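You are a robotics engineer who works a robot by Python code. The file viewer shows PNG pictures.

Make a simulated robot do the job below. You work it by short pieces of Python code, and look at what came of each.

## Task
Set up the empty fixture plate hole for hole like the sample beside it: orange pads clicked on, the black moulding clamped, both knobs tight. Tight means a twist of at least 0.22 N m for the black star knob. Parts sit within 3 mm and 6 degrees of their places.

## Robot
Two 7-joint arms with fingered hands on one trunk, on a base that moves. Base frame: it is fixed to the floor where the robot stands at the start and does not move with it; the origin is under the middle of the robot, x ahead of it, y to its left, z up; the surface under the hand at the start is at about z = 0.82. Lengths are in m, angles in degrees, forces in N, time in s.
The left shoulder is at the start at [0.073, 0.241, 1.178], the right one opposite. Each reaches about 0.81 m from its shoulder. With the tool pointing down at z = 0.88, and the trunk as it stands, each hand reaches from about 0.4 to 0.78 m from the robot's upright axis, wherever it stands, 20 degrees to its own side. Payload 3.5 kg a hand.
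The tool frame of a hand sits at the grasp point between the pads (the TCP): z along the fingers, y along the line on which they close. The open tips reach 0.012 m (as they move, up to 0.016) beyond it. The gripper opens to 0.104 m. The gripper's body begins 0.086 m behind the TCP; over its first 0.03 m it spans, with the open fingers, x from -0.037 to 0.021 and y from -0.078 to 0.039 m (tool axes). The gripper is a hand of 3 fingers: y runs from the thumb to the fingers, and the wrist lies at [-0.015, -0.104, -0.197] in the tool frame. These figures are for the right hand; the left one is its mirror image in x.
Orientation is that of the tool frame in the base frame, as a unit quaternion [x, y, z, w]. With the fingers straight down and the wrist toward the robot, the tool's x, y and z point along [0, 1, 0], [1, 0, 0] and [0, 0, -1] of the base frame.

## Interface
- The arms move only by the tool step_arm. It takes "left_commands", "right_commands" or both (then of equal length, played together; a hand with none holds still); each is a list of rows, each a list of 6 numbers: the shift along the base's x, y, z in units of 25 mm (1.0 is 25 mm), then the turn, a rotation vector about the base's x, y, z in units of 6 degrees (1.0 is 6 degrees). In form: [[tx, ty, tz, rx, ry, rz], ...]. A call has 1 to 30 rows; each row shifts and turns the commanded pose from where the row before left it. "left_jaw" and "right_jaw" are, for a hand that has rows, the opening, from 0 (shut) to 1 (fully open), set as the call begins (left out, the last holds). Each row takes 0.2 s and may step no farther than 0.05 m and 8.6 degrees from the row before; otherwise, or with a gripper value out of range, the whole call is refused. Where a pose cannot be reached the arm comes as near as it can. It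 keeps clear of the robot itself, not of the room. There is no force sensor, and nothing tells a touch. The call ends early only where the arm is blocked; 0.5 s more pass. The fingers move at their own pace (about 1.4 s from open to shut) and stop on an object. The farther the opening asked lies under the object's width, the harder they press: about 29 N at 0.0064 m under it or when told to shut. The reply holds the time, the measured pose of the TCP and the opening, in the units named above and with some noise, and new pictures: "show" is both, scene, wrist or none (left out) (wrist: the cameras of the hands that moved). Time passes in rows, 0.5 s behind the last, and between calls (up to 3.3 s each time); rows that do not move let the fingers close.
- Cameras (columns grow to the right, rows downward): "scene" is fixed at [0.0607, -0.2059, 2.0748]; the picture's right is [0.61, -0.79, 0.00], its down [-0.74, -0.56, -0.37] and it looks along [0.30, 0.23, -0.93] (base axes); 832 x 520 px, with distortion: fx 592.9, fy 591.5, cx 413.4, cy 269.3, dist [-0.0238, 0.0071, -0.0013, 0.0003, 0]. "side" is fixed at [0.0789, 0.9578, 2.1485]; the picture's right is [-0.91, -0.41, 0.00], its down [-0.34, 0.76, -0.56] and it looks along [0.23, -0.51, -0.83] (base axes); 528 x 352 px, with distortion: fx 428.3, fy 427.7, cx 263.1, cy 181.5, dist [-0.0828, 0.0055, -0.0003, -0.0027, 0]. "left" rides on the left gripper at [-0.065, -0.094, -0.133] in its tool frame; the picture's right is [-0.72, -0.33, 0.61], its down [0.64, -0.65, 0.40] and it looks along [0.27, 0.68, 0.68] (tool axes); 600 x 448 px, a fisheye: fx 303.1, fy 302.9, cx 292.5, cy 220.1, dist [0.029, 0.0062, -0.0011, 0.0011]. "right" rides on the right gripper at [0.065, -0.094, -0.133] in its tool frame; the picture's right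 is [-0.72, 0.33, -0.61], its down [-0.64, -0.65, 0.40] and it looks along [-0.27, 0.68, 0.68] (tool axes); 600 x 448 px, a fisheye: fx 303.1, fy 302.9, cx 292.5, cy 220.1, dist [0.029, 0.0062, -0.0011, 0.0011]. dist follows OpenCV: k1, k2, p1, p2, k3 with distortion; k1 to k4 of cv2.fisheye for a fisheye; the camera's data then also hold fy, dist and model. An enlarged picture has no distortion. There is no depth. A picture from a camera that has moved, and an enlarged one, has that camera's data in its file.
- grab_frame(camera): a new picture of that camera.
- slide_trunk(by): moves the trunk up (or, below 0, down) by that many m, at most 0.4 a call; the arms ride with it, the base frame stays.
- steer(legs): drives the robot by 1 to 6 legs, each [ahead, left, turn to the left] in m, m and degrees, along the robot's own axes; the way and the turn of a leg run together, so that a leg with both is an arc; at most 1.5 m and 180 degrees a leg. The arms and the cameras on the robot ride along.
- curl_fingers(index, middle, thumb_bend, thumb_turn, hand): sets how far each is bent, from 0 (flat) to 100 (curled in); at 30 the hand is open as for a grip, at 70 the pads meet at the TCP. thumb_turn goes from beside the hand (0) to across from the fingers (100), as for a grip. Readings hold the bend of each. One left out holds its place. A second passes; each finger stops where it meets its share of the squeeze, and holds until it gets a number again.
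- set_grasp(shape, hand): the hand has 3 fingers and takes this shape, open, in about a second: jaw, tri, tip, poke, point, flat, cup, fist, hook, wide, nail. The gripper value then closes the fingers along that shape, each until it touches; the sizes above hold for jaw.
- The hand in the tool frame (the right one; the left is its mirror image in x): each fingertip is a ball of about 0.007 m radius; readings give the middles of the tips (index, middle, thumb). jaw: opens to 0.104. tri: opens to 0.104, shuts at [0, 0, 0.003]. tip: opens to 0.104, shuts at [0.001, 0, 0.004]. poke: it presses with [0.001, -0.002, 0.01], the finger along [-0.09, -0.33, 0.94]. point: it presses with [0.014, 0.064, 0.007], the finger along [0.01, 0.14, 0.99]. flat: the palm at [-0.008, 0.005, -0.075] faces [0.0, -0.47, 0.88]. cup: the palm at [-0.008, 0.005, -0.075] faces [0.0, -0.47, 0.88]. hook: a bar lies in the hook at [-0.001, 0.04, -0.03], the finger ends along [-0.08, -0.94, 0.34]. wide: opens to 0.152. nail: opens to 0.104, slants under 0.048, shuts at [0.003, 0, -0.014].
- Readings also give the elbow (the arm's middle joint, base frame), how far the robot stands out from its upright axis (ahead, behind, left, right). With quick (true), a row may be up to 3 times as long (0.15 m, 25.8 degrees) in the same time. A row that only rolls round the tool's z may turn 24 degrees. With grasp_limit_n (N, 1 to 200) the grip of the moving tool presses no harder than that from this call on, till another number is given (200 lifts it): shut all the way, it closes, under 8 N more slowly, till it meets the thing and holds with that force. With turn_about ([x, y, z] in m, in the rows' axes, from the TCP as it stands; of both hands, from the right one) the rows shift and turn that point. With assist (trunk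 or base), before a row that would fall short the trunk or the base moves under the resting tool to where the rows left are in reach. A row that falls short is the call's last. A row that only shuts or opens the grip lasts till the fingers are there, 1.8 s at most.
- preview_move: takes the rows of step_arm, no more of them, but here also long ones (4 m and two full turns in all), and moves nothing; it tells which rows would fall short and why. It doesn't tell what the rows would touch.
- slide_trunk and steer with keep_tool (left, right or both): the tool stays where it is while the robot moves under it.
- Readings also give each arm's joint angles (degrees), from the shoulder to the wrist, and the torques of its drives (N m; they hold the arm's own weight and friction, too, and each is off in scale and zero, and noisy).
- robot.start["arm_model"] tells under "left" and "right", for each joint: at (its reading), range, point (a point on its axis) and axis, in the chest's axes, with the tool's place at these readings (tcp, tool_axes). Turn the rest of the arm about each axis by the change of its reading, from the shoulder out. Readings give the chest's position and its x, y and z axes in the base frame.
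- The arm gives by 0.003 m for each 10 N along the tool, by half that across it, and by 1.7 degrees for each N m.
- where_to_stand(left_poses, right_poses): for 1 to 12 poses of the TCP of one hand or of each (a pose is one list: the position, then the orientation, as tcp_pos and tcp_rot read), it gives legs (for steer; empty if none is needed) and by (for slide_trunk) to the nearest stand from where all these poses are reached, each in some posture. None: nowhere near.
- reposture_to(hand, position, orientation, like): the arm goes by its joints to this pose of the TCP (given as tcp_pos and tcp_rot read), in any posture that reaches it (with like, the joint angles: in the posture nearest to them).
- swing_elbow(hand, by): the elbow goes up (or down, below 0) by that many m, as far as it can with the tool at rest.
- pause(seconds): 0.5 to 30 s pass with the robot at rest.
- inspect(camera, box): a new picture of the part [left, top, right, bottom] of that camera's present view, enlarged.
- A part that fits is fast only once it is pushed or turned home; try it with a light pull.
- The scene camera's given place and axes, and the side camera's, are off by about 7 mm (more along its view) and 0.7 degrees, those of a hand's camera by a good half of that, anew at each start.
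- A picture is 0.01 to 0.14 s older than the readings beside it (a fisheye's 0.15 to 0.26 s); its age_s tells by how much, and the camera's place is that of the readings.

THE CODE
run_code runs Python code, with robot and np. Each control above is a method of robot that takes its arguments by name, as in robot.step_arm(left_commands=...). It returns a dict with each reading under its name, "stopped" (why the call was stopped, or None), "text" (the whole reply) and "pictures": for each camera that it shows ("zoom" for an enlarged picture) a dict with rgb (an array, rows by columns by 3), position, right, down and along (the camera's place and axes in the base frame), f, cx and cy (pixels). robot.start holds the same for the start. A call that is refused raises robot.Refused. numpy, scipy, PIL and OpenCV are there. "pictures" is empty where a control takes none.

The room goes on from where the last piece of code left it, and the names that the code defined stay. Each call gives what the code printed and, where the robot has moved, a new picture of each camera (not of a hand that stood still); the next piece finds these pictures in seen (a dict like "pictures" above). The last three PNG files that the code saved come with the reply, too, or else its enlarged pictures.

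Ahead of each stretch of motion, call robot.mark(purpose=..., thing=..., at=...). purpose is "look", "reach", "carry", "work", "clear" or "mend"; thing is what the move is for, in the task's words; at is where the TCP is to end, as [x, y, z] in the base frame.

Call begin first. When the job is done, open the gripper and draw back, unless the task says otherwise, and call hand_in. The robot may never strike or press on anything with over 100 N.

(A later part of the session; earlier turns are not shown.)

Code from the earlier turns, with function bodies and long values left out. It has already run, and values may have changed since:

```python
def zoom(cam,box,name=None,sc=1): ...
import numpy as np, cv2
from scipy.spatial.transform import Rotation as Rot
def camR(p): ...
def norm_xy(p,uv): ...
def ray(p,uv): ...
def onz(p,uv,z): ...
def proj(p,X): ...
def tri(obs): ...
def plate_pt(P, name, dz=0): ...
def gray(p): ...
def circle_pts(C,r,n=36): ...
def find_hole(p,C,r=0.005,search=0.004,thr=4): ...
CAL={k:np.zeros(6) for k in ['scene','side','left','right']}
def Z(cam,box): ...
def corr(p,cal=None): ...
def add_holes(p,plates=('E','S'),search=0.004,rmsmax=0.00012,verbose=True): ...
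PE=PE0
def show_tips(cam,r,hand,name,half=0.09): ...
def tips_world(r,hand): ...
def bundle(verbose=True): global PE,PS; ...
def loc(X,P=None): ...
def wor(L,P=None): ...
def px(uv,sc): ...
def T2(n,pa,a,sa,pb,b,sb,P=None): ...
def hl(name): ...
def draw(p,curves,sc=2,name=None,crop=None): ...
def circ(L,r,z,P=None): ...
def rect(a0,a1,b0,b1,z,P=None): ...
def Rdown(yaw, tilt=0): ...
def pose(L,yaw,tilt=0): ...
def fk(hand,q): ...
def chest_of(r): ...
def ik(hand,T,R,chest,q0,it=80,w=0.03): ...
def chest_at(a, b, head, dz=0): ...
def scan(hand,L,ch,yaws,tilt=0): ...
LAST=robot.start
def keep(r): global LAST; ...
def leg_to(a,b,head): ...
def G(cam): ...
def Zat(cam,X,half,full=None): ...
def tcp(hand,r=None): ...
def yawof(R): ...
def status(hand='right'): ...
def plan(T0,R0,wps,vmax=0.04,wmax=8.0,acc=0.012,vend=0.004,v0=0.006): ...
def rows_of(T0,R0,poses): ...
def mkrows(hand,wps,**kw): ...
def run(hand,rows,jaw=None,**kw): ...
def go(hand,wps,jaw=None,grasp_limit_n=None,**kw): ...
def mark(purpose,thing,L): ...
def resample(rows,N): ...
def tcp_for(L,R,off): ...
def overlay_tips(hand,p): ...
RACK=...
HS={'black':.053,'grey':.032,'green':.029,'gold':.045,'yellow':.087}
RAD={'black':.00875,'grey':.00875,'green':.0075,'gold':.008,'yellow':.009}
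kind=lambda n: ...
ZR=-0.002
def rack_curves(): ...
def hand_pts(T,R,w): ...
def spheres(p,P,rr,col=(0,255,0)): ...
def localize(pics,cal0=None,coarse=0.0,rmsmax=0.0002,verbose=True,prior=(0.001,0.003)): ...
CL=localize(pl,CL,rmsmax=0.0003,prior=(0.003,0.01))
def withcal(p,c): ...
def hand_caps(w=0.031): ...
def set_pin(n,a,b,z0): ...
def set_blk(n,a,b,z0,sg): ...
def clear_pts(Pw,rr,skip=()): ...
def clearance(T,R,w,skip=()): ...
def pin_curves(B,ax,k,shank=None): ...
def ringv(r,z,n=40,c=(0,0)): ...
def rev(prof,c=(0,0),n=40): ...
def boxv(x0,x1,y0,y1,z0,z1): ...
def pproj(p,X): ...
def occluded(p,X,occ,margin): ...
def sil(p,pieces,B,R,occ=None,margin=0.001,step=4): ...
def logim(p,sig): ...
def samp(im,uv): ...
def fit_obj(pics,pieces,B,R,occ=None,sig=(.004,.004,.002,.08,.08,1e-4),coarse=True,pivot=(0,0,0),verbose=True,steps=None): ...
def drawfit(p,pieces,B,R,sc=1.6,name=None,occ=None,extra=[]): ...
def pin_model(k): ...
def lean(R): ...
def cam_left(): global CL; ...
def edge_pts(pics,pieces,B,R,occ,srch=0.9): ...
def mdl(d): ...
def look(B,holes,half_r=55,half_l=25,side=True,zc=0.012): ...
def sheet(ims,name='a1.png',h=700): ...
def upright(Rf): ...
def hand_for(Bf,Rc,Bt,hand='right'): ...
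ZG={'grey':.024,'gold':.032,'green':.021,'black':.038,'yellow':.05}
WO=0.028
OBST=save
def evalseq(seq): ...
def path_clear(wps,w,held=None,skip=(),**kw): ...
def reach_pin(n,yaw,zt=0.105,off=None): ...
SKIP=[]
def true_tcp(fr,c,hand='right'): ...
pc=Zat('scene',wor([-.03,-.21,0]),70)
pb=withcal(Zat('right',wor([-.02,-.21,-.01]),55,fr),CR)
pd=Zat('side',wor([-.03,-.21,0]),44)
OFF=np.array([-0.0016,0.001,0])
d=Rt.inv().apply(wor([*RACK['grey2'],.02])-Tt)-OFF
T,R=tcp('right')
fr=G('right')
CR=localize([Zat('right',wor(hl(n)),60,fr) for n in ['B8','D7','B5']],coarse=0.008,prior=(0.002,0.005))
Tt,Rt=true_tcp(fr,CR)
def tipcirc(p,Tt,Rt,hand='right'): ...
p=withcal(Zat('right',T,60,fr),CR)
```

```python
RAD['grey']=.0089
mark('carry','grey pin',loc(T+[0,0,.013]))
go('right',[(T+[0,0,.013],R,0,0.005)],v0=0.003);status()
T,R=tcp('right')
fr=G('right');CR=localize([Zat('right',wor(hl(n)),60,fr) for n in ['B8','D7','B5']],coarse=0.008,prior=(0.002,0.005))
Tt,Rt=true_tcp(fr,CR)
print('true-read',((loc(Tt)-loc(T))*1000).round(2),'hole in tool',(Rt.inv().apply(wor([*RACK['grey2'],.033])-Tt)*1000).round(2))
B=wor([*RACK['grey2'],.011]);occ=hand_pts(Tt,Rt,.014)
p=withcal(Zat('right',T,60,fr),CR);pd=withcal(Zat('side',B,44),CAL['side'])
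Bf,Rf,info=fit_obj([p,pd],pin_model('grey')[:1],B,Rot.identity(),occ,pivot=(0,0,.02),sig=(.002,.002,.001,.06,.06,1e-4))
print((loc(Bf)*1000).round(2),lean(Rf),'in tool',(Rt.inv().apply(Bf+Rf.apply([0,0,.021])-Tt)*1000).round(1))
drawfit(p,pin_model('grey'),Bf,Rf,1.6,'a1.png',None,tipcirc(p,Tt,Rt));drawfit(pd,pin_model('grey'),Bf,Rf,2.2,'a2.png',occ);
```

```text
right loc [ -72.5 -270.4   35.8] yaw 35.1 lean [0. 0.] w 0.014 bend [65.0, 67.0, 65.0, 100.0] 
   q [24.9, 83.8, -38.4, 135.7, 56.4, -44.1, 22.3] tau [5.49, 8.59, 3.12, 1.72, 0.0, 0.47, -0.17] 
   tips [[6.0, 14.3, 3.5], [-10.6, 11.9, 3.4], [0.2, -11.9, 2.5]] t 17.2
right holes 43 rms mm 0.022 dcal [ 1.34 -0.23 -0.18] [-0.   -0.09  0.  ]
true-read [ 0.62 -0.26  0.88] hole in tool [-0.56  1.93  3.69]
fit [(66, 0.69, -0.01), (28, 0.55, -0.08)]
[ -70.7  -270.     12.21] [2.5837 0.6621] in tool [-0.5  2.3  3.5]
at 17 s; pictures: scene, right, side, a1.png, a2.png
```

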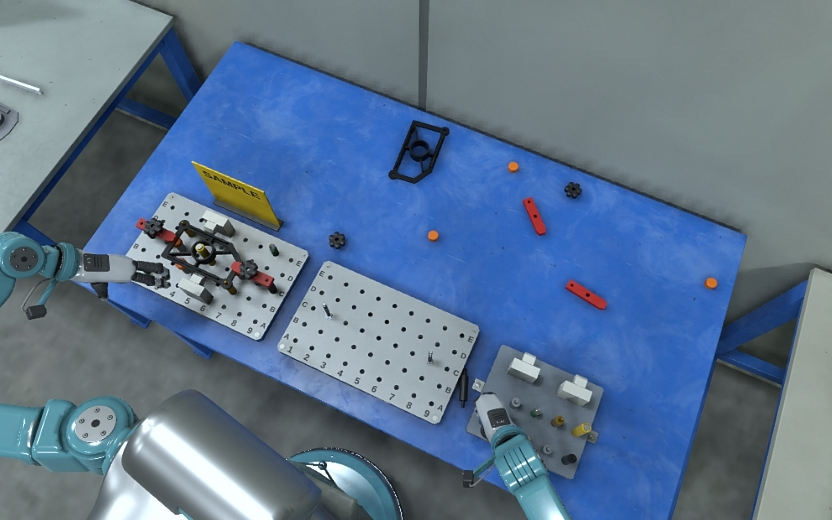

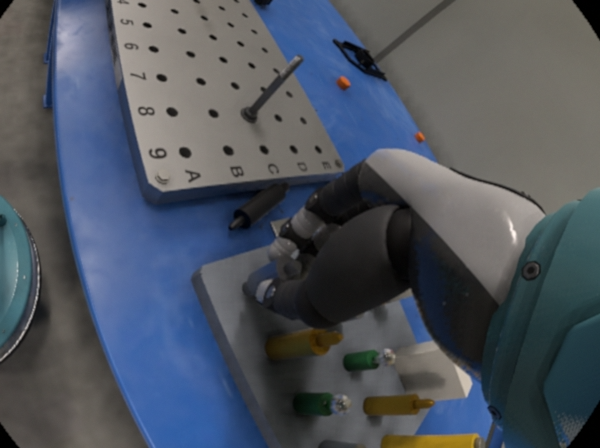

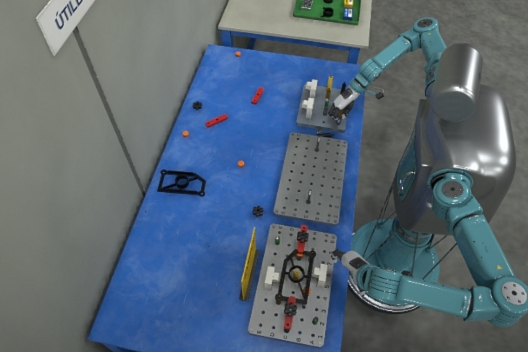

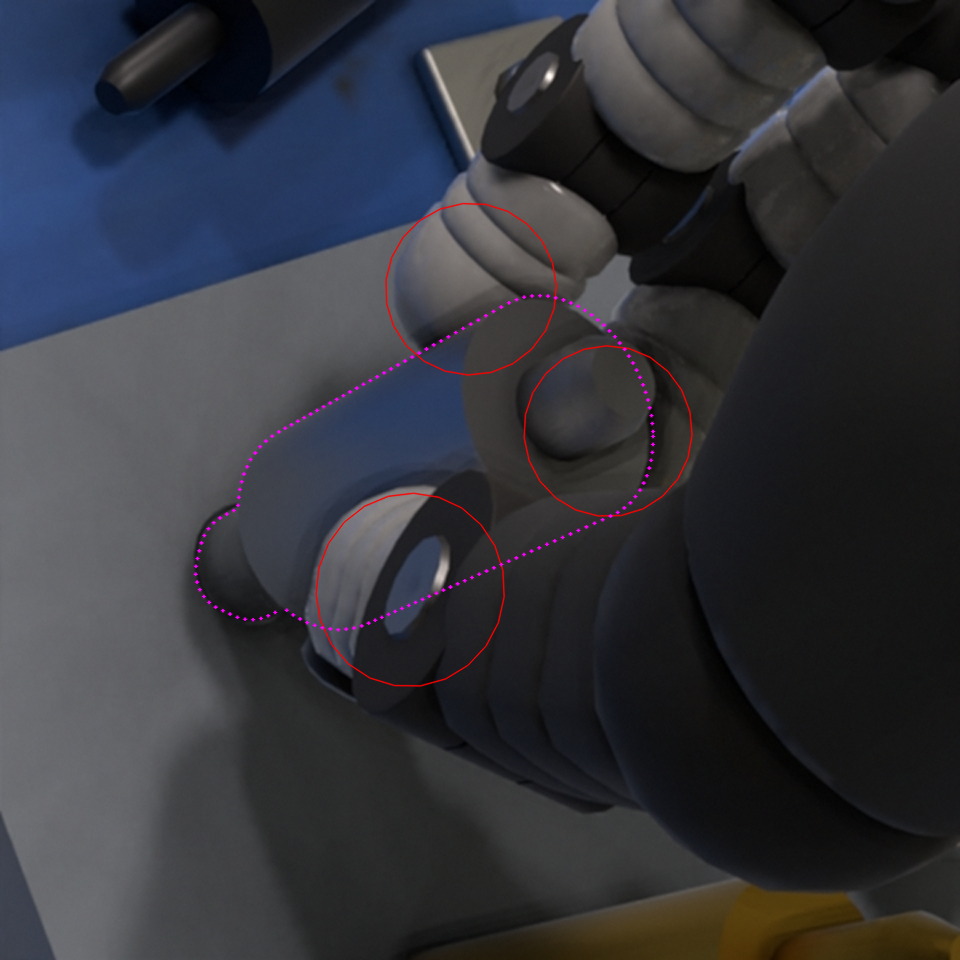

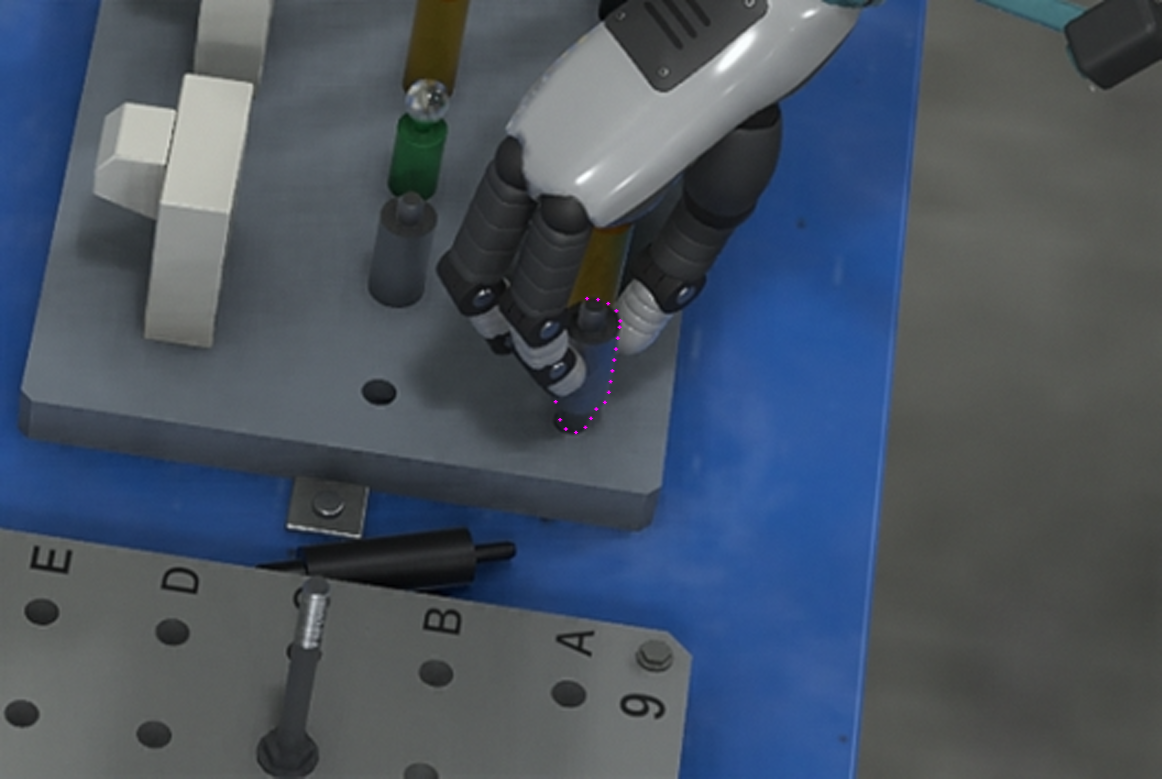

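```python
del OBST['grey2']
def held_pin(k,zb):  # spheres along the pin in the tool frame; zb = tool z of the body's base
    z=np.linspace(zb+.012,zb-HS[k],7);return np.c_[np.full(7,-.001),np.full(7,.002),z],np.r_[.005,np.full(6,RAD[k])]
def measure_pin(k,h,B0,holes=None,show=True,use_side=True,body_only=False):
    T,R=tcp('right')
    if holes is None:
        c=int(h[1]);holes=['B%d'%max(c-1,1),'D%d'%max(c-1,1),'B%d'%max(c-3,2)] if c>2 else ['B2','D2','A3']
    fr=G('right');c=localize([Zat('right',wor(hl(n)),60,fr) for n in holes],coarse=0.008,prior=(0.002,0.005))
    Tt,Rt=true_tcp(fr,c);B=Tt+Rt.apply(B0);occ=hand_pts(Tt,Rt,.014)
    pr=withcal(Zat('right',B+[0,0,.012],55,fr),c)
    fl=cam_left();pl=withcal(Zat('left',B+[0,0,.015],30,fl),CL);ps=[pr,pl]
    if use_side:ps.append(withcal(Zat('side',B,44),CAL['side']))
    m=pin_model(k)[:1] if body_only else pin_model(k)
    Bf,Rf,info=fit_obj(ps,m,B,Rot.identity(),occ,pivot=(0,0,B0[2]-.004),sig=(.0025,.0025,.001,.06,.06,1e-4))
    print('base-hole',((loc(Bf)-hl(h))*1000).round(2),'lean',lean(Rf).round(2),'grip in tool',(Rt.inv().apply(Bf+Rf.apply([0,0,B0[2]-.004])-Tt)*1000).round(1),'true-read',((loc(Tt)-loc(T))*1000).round(1))
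    if show:
        ims=[drawfit(p,m,Bf,Rf,1.2,None,occ,[(circ(hl(h),.0052,0),(0,255,0))]) for p in ps[:2]]
        if use_side:
            im=drawfit(ps[2],m,Bf,Rf,3,None,occ);u=(pproj(ps[2],Bf)*3).astype(int);x0=np.clip(u[0]-200,0,im.shape[1]-400);y0=np.clip(u[1]-350,0,im.shape[0]-600);ims.append(im[y0:y0+600,x0:x0+400])
        sheet(ims,h=600)
    return Bf,Rf
B0=np.array([-.001,.002,.0245])
R2=Rdown(25);Tg=wor(hl('C7')+[0,0,.023])-R2.apply(B0)
wps=[(T+[0,0,.024],R,0.016,0.02),(wor([-.075,-.085,.06]),R2,0.05),(Tg+[0,0,.012],R2,0.011),(Tg,R2)]
path_clear(wps,.016,held_pin('grey',.0245))
mark('carry','grey pin',loc(Tg));go('right',wps,v0=0.004);status()
Bf,Rf=measure_pin('grey','C7',B0)
```

```text
rows 10 clear hand 17.6 studC8 held 27.1 studC8
right loc [ -1.1 -79.8  47.4] yaw 25.1 lean [0.05 0.25] w 0.0125 bend [64.0, 66.0, 66.0, 100.0] 
   q [47.5, 31.2, -52.7, 124.9, 29.8, -88.1, 40.9] tau [9.91, 0.34, 2.66, 3.14, -0.45, 0.51, -0.11] 
   tips [[6.2, 15.1, 4.4], [-10.6, 11.9, 3.4], [-0.7, -14.1, 2.9]] t 19.7
right holes 14 rms mm 0.011 dcal [ 1.08 -0.78  0.49] [-0.05 -0.07 -0.01]
left holes 56 rms mm 0.094 dcal [-1.99 -0.77  1.01] [-0.23  0.11  0.03]
fit [(87, 0.74, -0.04), (104, 0.61, -0.12), (26, 0.29, -0.22)]
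base-hole [-0.73  1.37 20.86] lean [3.1  0.03] grip in tool [0.8 0.8 6.6] true-read [1.  0.1 0.5]
at 20 s; pictures: scene, right, side, a1.png
```

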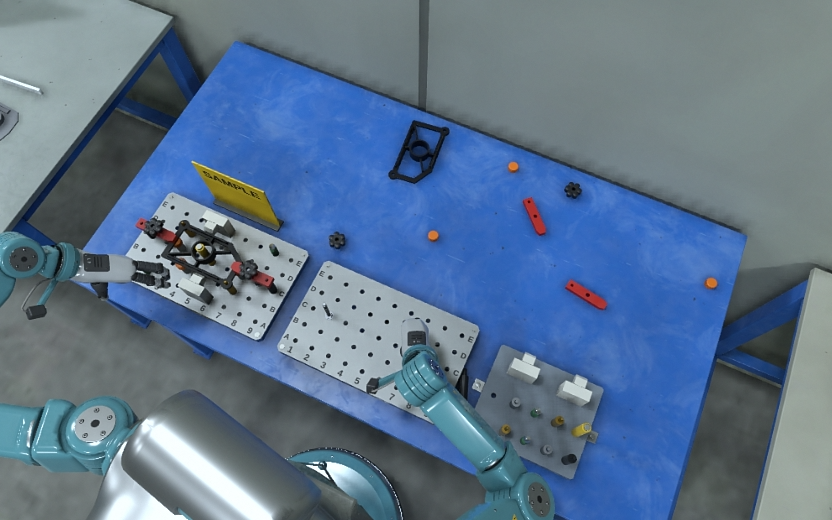

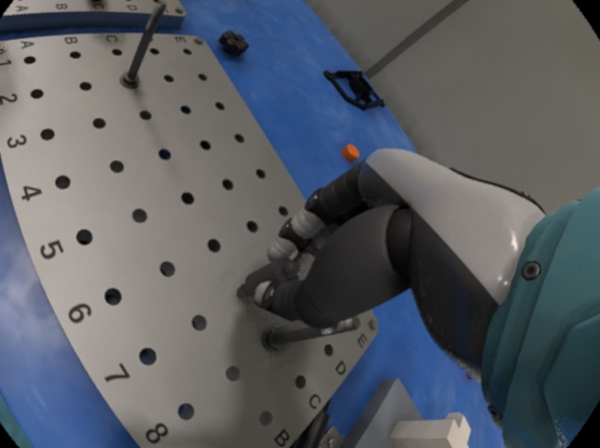

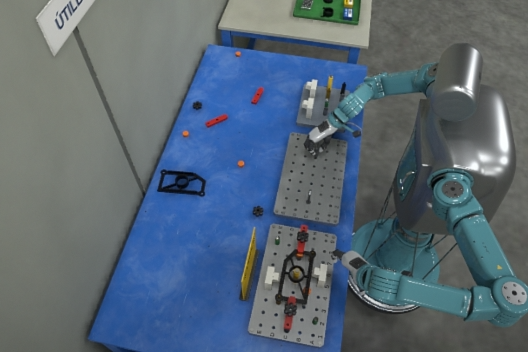

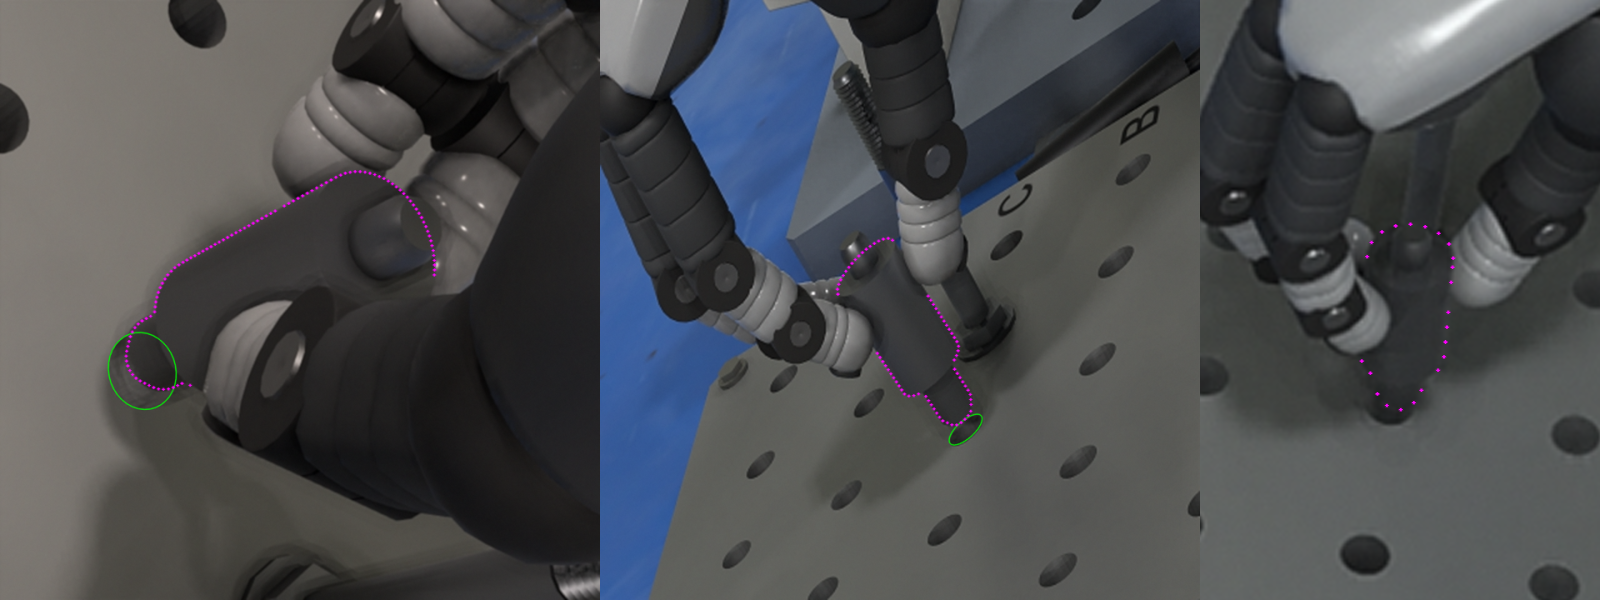

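```python
def insert_pin(k,h,Bf,Rf,over=0.001):
    Rc=upright(Rf);H=wor(hl(h));z=loc(Bf)[2]
    Ta,Ra=hand_for(Bf,Rc,H+[0,0,min(z,.0185)]);Tb,Rb=hand_for(Bf,Rc,H+[0,0,-over])
    mark('carry',k+' pin',loc(Tb))
    go('right',[(Ta,Ra,0.0,0.004),(Ta+[0,0,-.007],Ra,0,0.004),(Tb,Rb,0,0.006)],v0=0.003,vend=0.003);status()
insert_pin('grey','C7',Bf,Rf)
T,R=tcp('right')
Bf,Rf=measure_pin('grey','C7',R.inv().apply(wor(hl('C7'))-T),body_only=True)
```

```text
right loc [ -2.4 -81.1  27.4] yaw 24.9 lean [3.08 0.17] w 0.0125 bend [64.0, 66.0, 66.0, 100.0] 
   q [43.9, 32.7, -54.6, 125.4, 23.7, -83.3, 41.1] tau [8.94, 0.27, 2.57, 2.99, -0.56, 0.47, -0.13] 
   tips [[6.2, 15.1, 4.4], [-10.6, 11.9, 3.4], [-0.7, -14.1, 2.9]] t 21.5
right holes 13 rms mm 0.020 dcal [ 2.53 -1.27 -1.42] [-0.01 -0.07 -0.11]
left holes 51 rms mm 0.093 dcal [-2.05 -0.75  0.97] [-0.24  0.11  0.02]
fit [(67, 0.65, -0.01), (74, 0.59, -0.05), (30, 0.65, -0.18)]
base-hole [ 0.27 -0.76  0.05] lean [ 0.24 -0.3 ] grip in tool [-0.4  1.8  6.9] true-read [ 0.6 -0.2  3. ]
at 22 s; pictures: scene, right, side, a1.png
```

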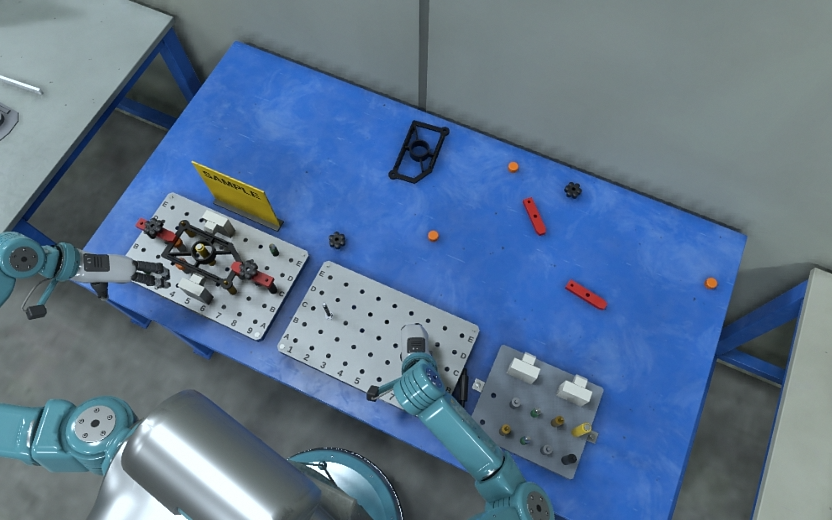

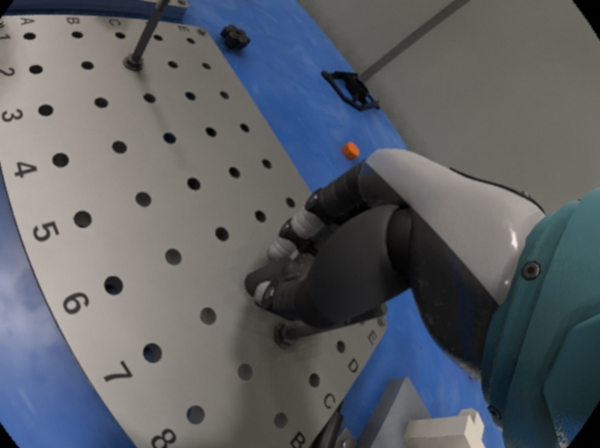

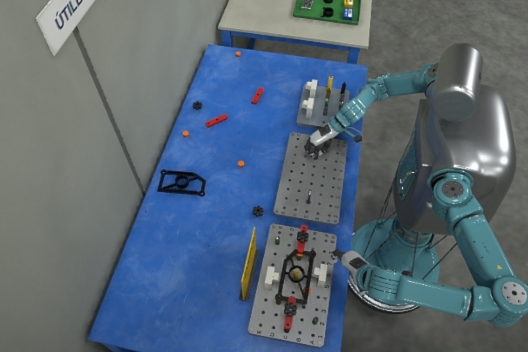

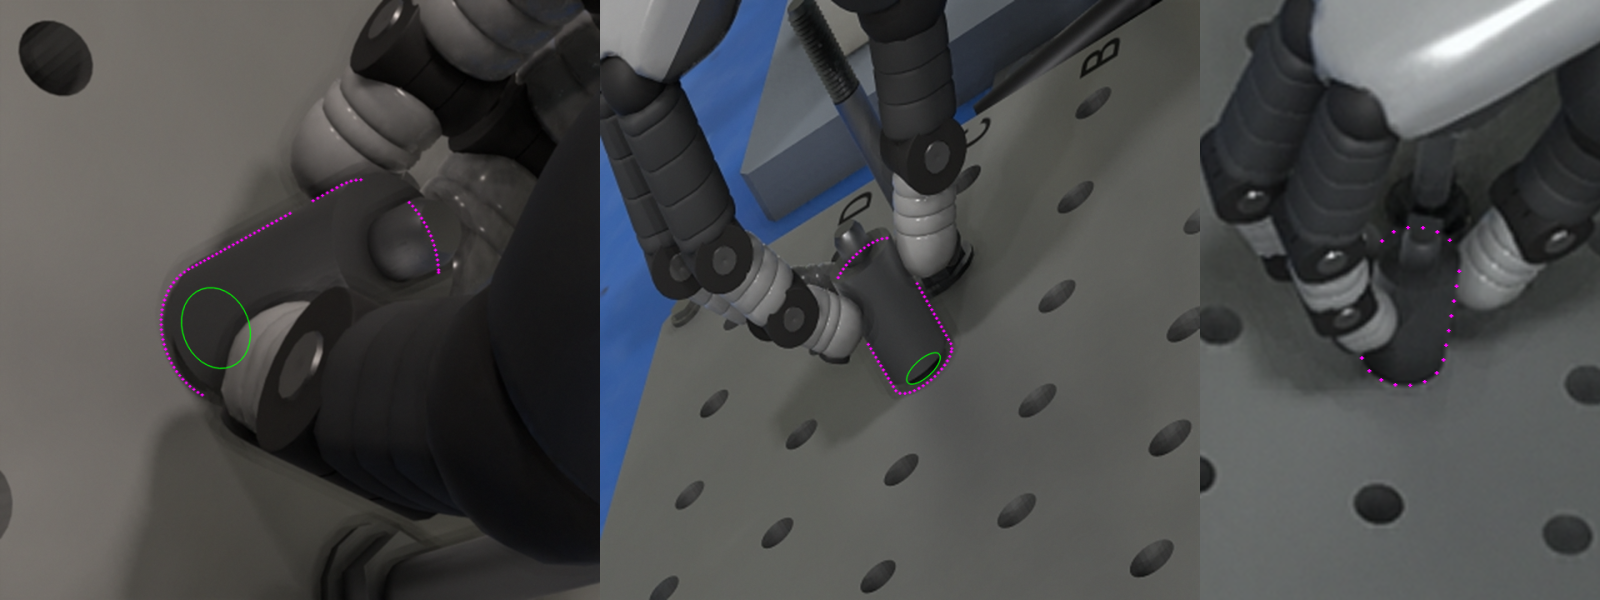

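```python
H=wor(hl('C7'))
fl=cam_left();pl=withcal(Zat('left',H+[0,0,.012],14,fl),CL)
fr=G('right');c=localize([Zat('right',wor(hl(n)),60,fr) for n in ['B6','D6','B4']],coarse=0.008,prior=(0.002,0.005))
pr=withcal(Zat('right',H+[0,0,.008],35,fr),c)
cv=[circ(hl('C7'),.0089,0),(circ(hl('C7'),.0089,.032),(0,255,255))]
def bright(p,g=1.8):
    q=dict(p);q['rgb']=np.uint8(np.clip(p['rgb']*g,0,255));return q
sheet([draw(bright(p),cv,1.3) for p in (pr,pl)],h=780)
```

```text
left holes 51 rms mm 0.092 dcal [-2.05 -0.75  0.97] [-0.24  0.11  0.02]
right holes 13 rms mm 0.020 dcal [ 2.53 -1.27 -1.42] [-0.01 -0.07 -0.11]
at 22 s; pictures: a1.png
```

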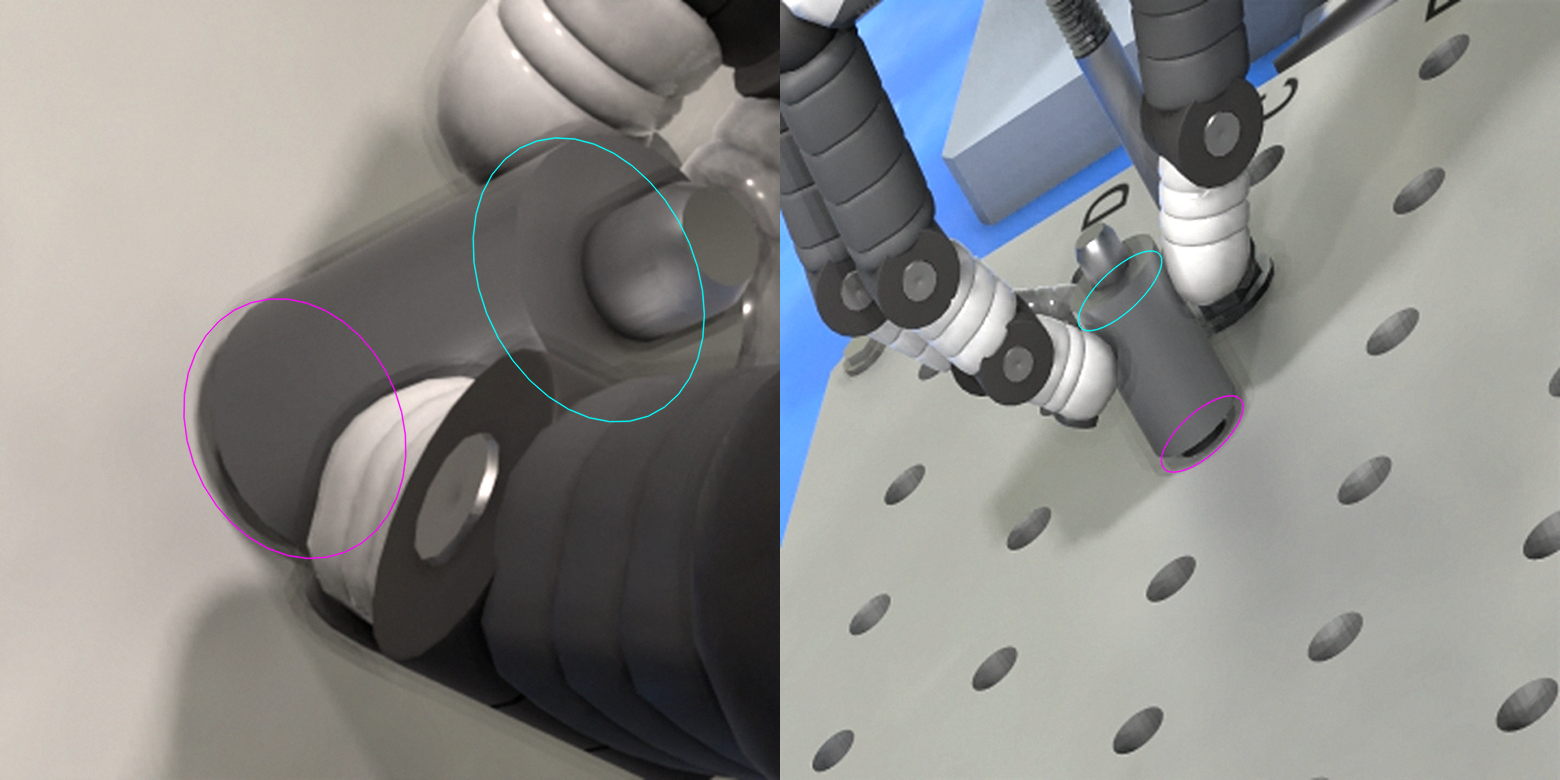

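```python
T,R=tcp('right')
mark('work','grey pin',loc(T)-[0,0,.005])
go('right',[(T-[0,0,.005],R,0,0.003)],v0=0.002,vend=0.002);status()
def seat_view(k,h,holes=None,name='a1.png'):
    H=wor(hl(h));T,R=tcp('right')
    if holes is None:
        c=int(h[1]);holes=['B%d'%max(c-1,1),'D%d'%max(c-1,1),'B%d'%max(c-3,2)] if c>2 else ['B2','D2','A3']
    fl=cam_left();pl=withcal(Zat('left',H+[0,0,.015],25,fl),CL)
    fr=G('right');c=localize([Zat('right',wor(hl(n)),60,fr) for n in holes],coarse=0.008,prior=(0.002,0.005))
    Tt,Rt=true_tcp(fr,c);print('true',(loc(Tt)*1000).round(1),'true-read',((loc(Tt)-loc(T))*1000).round(1))
    pr=withcal(Zat('right',H+[0,0,.012],40,fr),c)
    cv=[circ(hl(h),RAD[k],0),(circ(hl(h),RAD[k],HS[k]),(0,255,255))]
    sheet([draw(bright(p,1.6),cv,1.2) for p in (pr,pl)],name,h=700)
seat_view('grey','C7')
```

```text
right loc [ -2.1 -80.3  22.2] yaw 24.9 lean [3.08 0.17] w 0.0111 bend [64.0, 67.0, 66.0, 100.0] 
   q [43.4, 32.7, -54.9, 124.9, 23.1, -82.6, 41.1] tau [8.04, 0.53, 1.93, 2.47, -0.29, 0.2, -0.14] 
   tips [[6.2, 15.1, 4.4], [-10.6, 11.9, 3.4], [-0.7, -14.1, 2.9]] t 22.4
left holes 51 rms mm 0.101 dcal [-2.19 -0.79  0.98] [-0.24  0.11  0.02]
right holes 11 rms mm 0.016 dcal [0.98 0.62 1.09] [ 0.02  0.01 -0.06]
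true [ -0.8 -81.3  21.9] true-read [ 1.3 -1.  -0.3]
at 22 s; pictures: scene, right, side, a1.png
```

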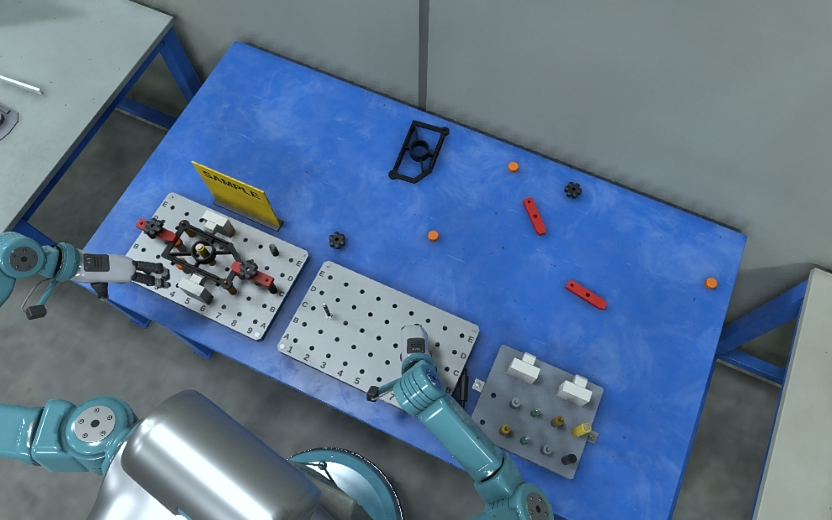

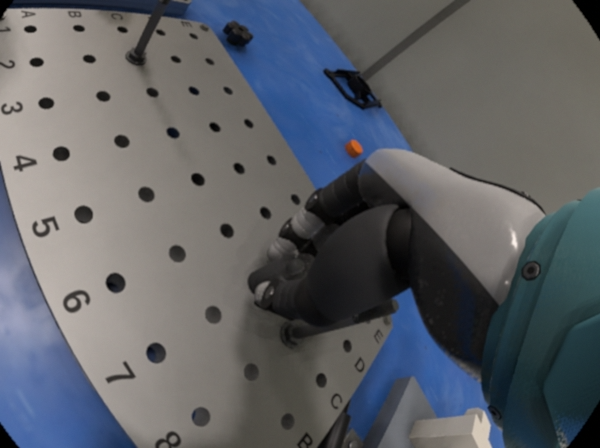

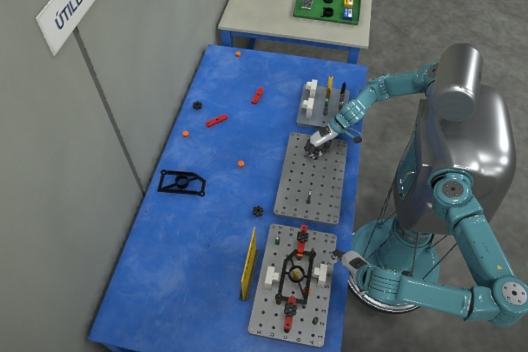

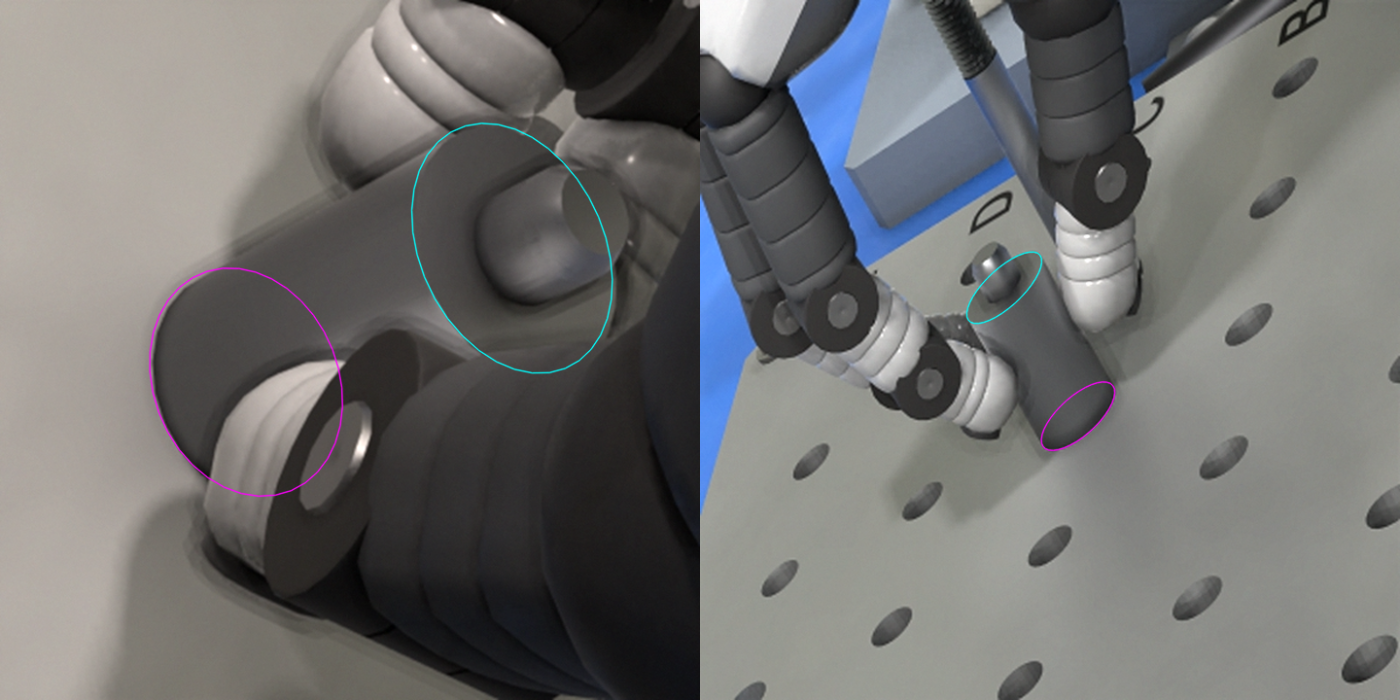

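```python
set_pin('grey2',*hl('C7')[:2],0)
def go(hand,wps,jaw=None,grasp_limit_n=None,pre=0,post=0,**kw):
    ex={} if grasp_limit_n is None else dict(grasp_limit_n=grasp_limit_n)
    return run(hand,[[0.]*6]*pre+mkrows(hand,wps,**kw)+[[0.]*6]*post,jaw,**ex)
OFF=np.array([-0.001,0.0012,0])
def cam_right(holes=('B8','D7','B5'),verbose=False):
    fr=G('right');c=localize([Zat('right',wor(hl(n)),60,fr) for n in holes],coarse=0.008,prior=(0.002,0.005),verbose=verbose,rmsmax=0.0003)
    Tt,Rt=true_tcp(fr,c);return fr,c,Tt,Rt
def above_pin(n,yaw,zt=0.105,via=None,prev=None):
    T,R=tcp('right');a,b=RACK[n];Rg=Rdown(yaw);k=kind(n)
    Tg=tcp_for([a,b,max(HS[k]+.016,ZG[k]+.018)],Rg,OFF)
    up=T.copy();up[2]=PE[2]+zt;ab=Tg.copy();ab[2]=max(PE[2]+zt,Tg[2]+.01)
    wps=[(up,R,0.025)]+(via or [])+[(ab,Rg,0.03),(Tg,Rg,0,0.03)]
    c=path_clear(wps,WO,skip=[n,prev]);assert c>0.003
    mark('reach',k+' pin',loc(Tg));go('right',wps,jaw=WO/0.104,pre=1,post=1);status()
    fr,c,Tt,Rt=cam_right(verbose=True)
    print('err read',((loc(tcp('right')[0])-loc(Tg))*1000).round(1),'true',((loc(Tt)-loc(Tg))*1000).round(1))
    p=withcal(Zat('right',wor([a,b,HS[k]]),60,fr),c)
    draw(bright(p,1.4),[circ([a,b,0],RAD[k],ZR),circ([a,b,0],RAD[k],ZR+HS[k])]+tipcirc(p,Tt,Rt),1.3,'a1.png')
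    return Tt,Rt
HS['green']=.028
Tt,Rt=above_pin('green1',20,prev='grey2')
```

```text
rows 13 clear hand 15.3 studC8 held 1000.0 None
right loc [ -11.8 -360.6   42. ] yaw 19.9 lean [0.16 0.01] w 0.0276 bend [59.0, 60.0, 60.0, 100.0] 
   q [16.6, 84.8, -24.9, 120.7, 64.4, -42.6, 20.1] tau [6.43, 9.66, 3.39, 1.29, -0.06, 0.37, -0.23] 
   tips [[6.0, 21.5, 3.9], [-10.0, 20.7, 3.2], [0.0, -22.3, 2.8]] t 26.5
right holes 57 rms mm 0.061 dcal [2.22 0.91 0.21] [ 0.03 -0.03 -0.02]
err read [-0.3 -1.2 -2. ] true [ 0.7 -3.1 -1.2]
at 27 s; pictures: scene, right, side, a1.png
```

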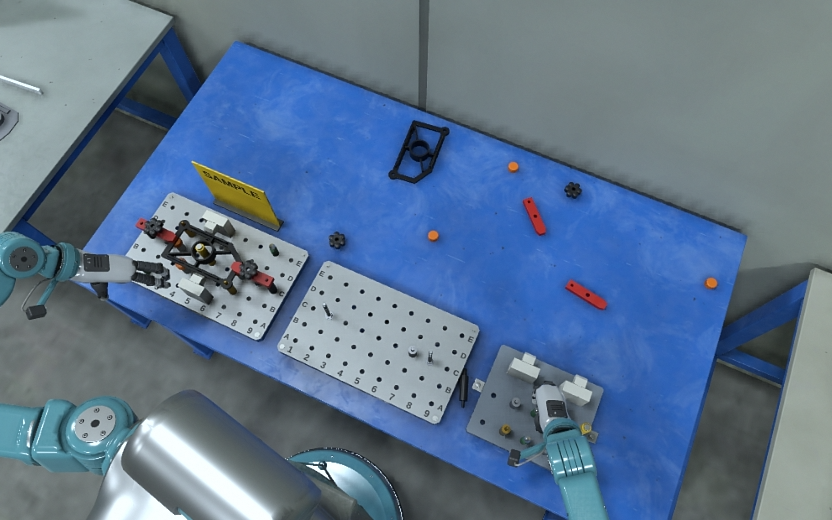

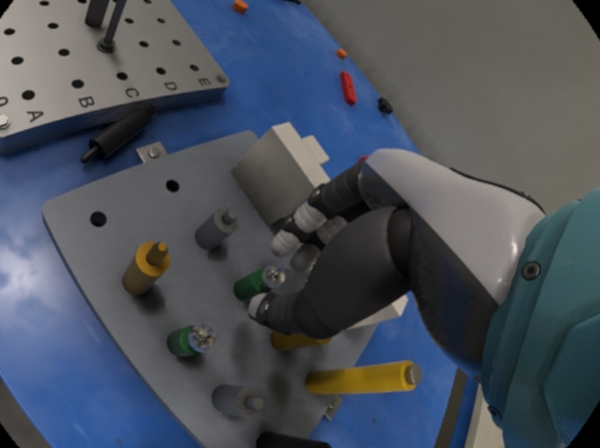

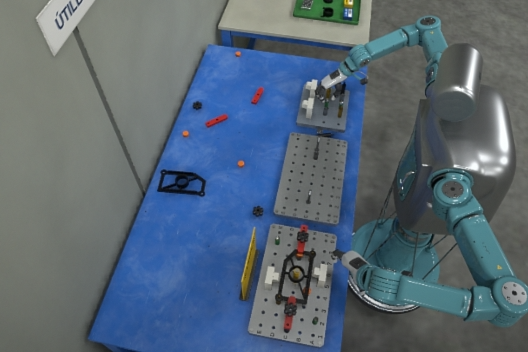

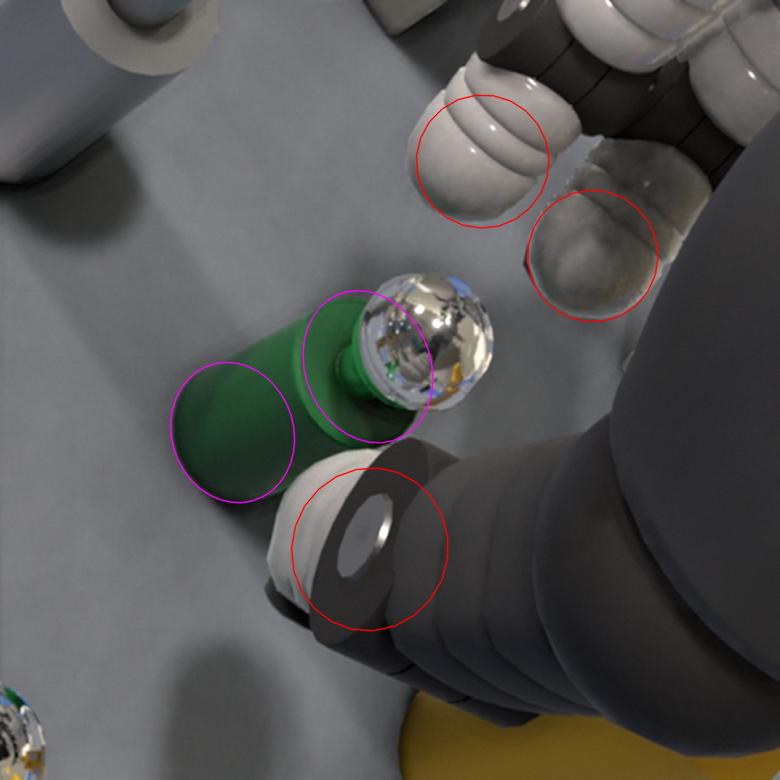

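```python
HS['green']=.0265;RAD['green']=.008;ZG['green']=.020
CMD={}
def mkrows(hand,wps,start=None,**kw):
    T0,R0=start if start is not None else tcp(hand);ps=plan(T0,R0,wps,**kw);CMD[hand]=ps[-1];return rows_of(T0,R0,ps)
def grip_pin(n,Tt,Rt,under=0.0065):
    k=kind(n);T,R=tcp('right');Tg=tcp_for([*RACK[n],ZG[k]],Rt,OFF);d=Tg-Tt
    mark('reach',k+' pin',loc(T+d))
    go('right',[(T+d*[1,1,0.35],R,0.003),(T+d,R)],vmax=0.015)
    run('right',[[0.]*6],jaw=(2*RAD[k]-under)/0.104);status()
    fr,c,Tt,Rt=cam_right()
    o=Rt.inv().apply(wor([*RACK[n],ZR])-Tt);print('pin base in tool',(o*1000).round(1))
    p=withcal(Zat('right',Tt,60,fr),c);a,b=RACK[n]
    draw(bright(p,1.4),[circ([a,b,0],RAD[k],ZR),circ([a,b,0],RAD[k],ZR+HS[k])]+tipcirc(p,Tt,Rt),1.1,'a2.png')
    return o
def carry_pin(n,h,yaw,B0,zt=None,via=None):
    k=kind(n);T,R=tcp('right');OBST.pop(n,None)
    R2=Rdown(yaw);Tg=wor(hl(h)+[0,0,.024])-R2.apply(B0)
    zt=B0[2]+.016+(0.10 if zt is None else zt)
    up=T.copy();up[2]=PE[2]+zt;ab=Tg.copy();ab[2]=PE[2]+zt
    wps=[(T+[0,0,.018],R,0,0.012),(up,R,0.03)]+(via or [])+[(ab,R2,0.03),(Tg,R2,0,0.025)]
    assert path_clear(wps,.018,held_pin(k,B0[2]))>0.003
    mark('carry',k+' pin',loc(Tg));go('right',wps,v0=0.004,post=1);status()
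o=grip_pin('green1',Tt,Rt)
```

```text
right loc [ -12.  -356.9   20.3] yaw 19.9 lean [0.16 0.01] w 0.0106 bend [70.0, 66.0, 66.0, 100.0] 
   q [15.3, 82.0, -26.2, 119.7, 60.3, -41.8, 20.8] tau [6.0, 10.3, 3.55, 1.41, 0.05, 0.46, -0.13] 
   tips [[6.7, 9.3, 2.9], [-11.1, 11.7, 3.8], [1.2, -10.8, 1.8]] t 29.1
pin base in tool [-2.8 -0.5 21.9]
at 29 s; pictures: scene, right, side, a2.png
```

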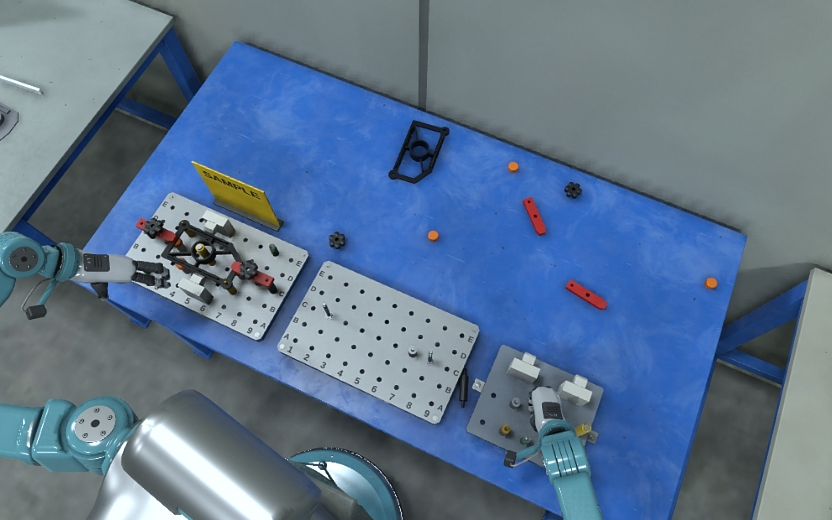

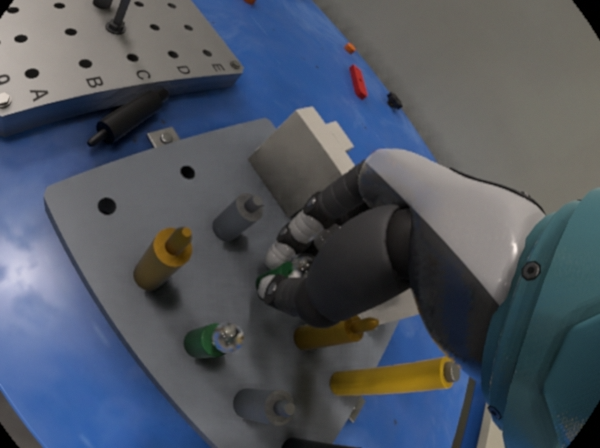

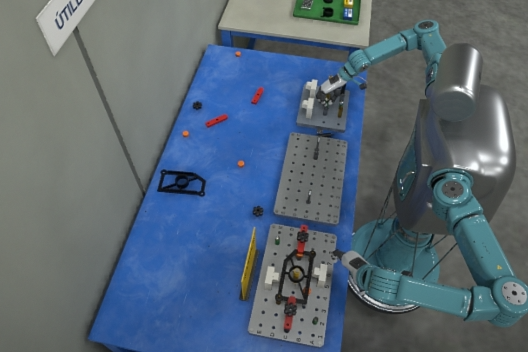

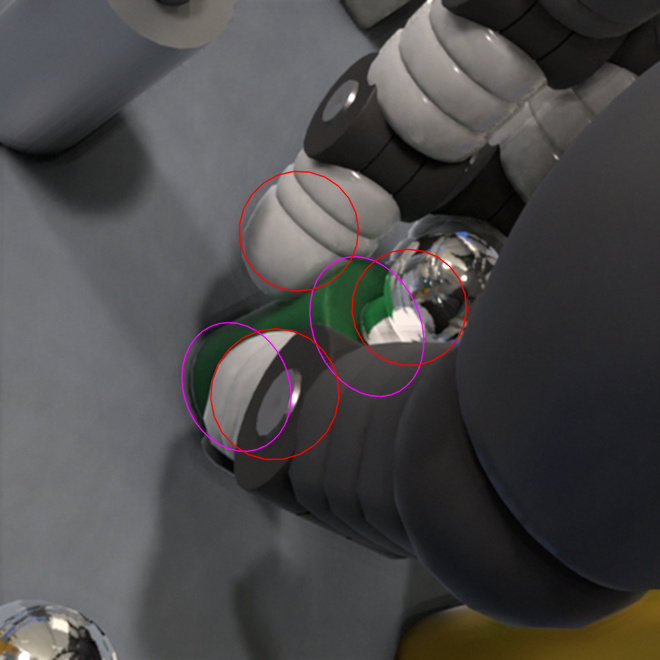

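```python
CMD={'right':tcp('right'),'left':tcp('left')}
def keep(r):
    global LAST
    LAST=r
    if r.get('stopped'):
        print('STOPPED',r['stopped']);CMD['right']=tcp('right');CMD['left']=tcp('left')
    return r
def mkrows(hand,wps,commit=False,**kw):
    T0,R0=CMD[hand];ps=plan(T0,R0,wps,**kw)
    if commit:CMD[hand]=ps[-1]
    return rows_of(T0,R0,ps)
def go(hand,wps,jaw=None,grasp_limit_n=None,pre=0,post=0,**kw):
    ex={} if grasp_limit_n is None else dict(grasp_limit_n=grasp_limit_n)
    old=CMD[hand];rows=[[0.]*6]*pre+mkrows(hand,wps,commit=True,**kw)+[[0.]*6]*post
    try:return run(hand,rows,jaw,**ex)
    except robot.Refused:
        CMD[hand]=old;raise
OFF=np.array([0.0,0.001,0])
T,R=CMD['right'];d=R.apply([-.0026,-.001,0])
mark('mend','green pin',loc(T+d))
go('right',[(T+d,R)],jaw=0.021/0.104,pre=1,post=1)
def close_pin(n,under=0.006):
    global BIAS
    k=kind(n);run('right',[[0.]*6],jaw=(2*RAD[k]-under)/0.104);status()
    fr,c,Tt,Rt=cam_right();BIAS=Tt-CMD['right'][0]
    o=Rt.inv().apply(wor([*RACK[n],ZR])-Tt);print('pin base in tool',(o*1000).round(1),'bias',((loc(Tt)-loc(CMD['right'][0]))*1000).round(1))
    p=withcal(Zat('right',Tt,60,fr),c);a,b=RACK[n]
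    draw(bright(p,1.4),[circ([a,b,0],RAD[k],ZR),circ([a,b,0],RAD[k],ZR+HS[k])]+tipcirc(p,Tt,Rt),1.1,'a2.png')
    return o
o=close_pin('green1')
```

```text
right loc [ -12.2 -360.1   21.5] yaw 19.9 lean [0.16 0.01] w 0.0125 bend [68.0, 66.0, 65.0, 100.0] 
   q [15.1, 82.4, -26.3, 119.3, 60.8, -41.2, 20.4] tau [6.26, 10.58, 3.61, 1.22, 0.01, 0.19, -0.23] 
   tips [[7.0, 11.6, 3.0], [-11.2, 12.3, 3.2], [-0.1, -9.8, 0.5]] t 31.9
pin base in tool [-0.8  1.1 22.6] bias [0.6 0.  0.3]
at 32 s; pictures: scene, side, a2.png
```

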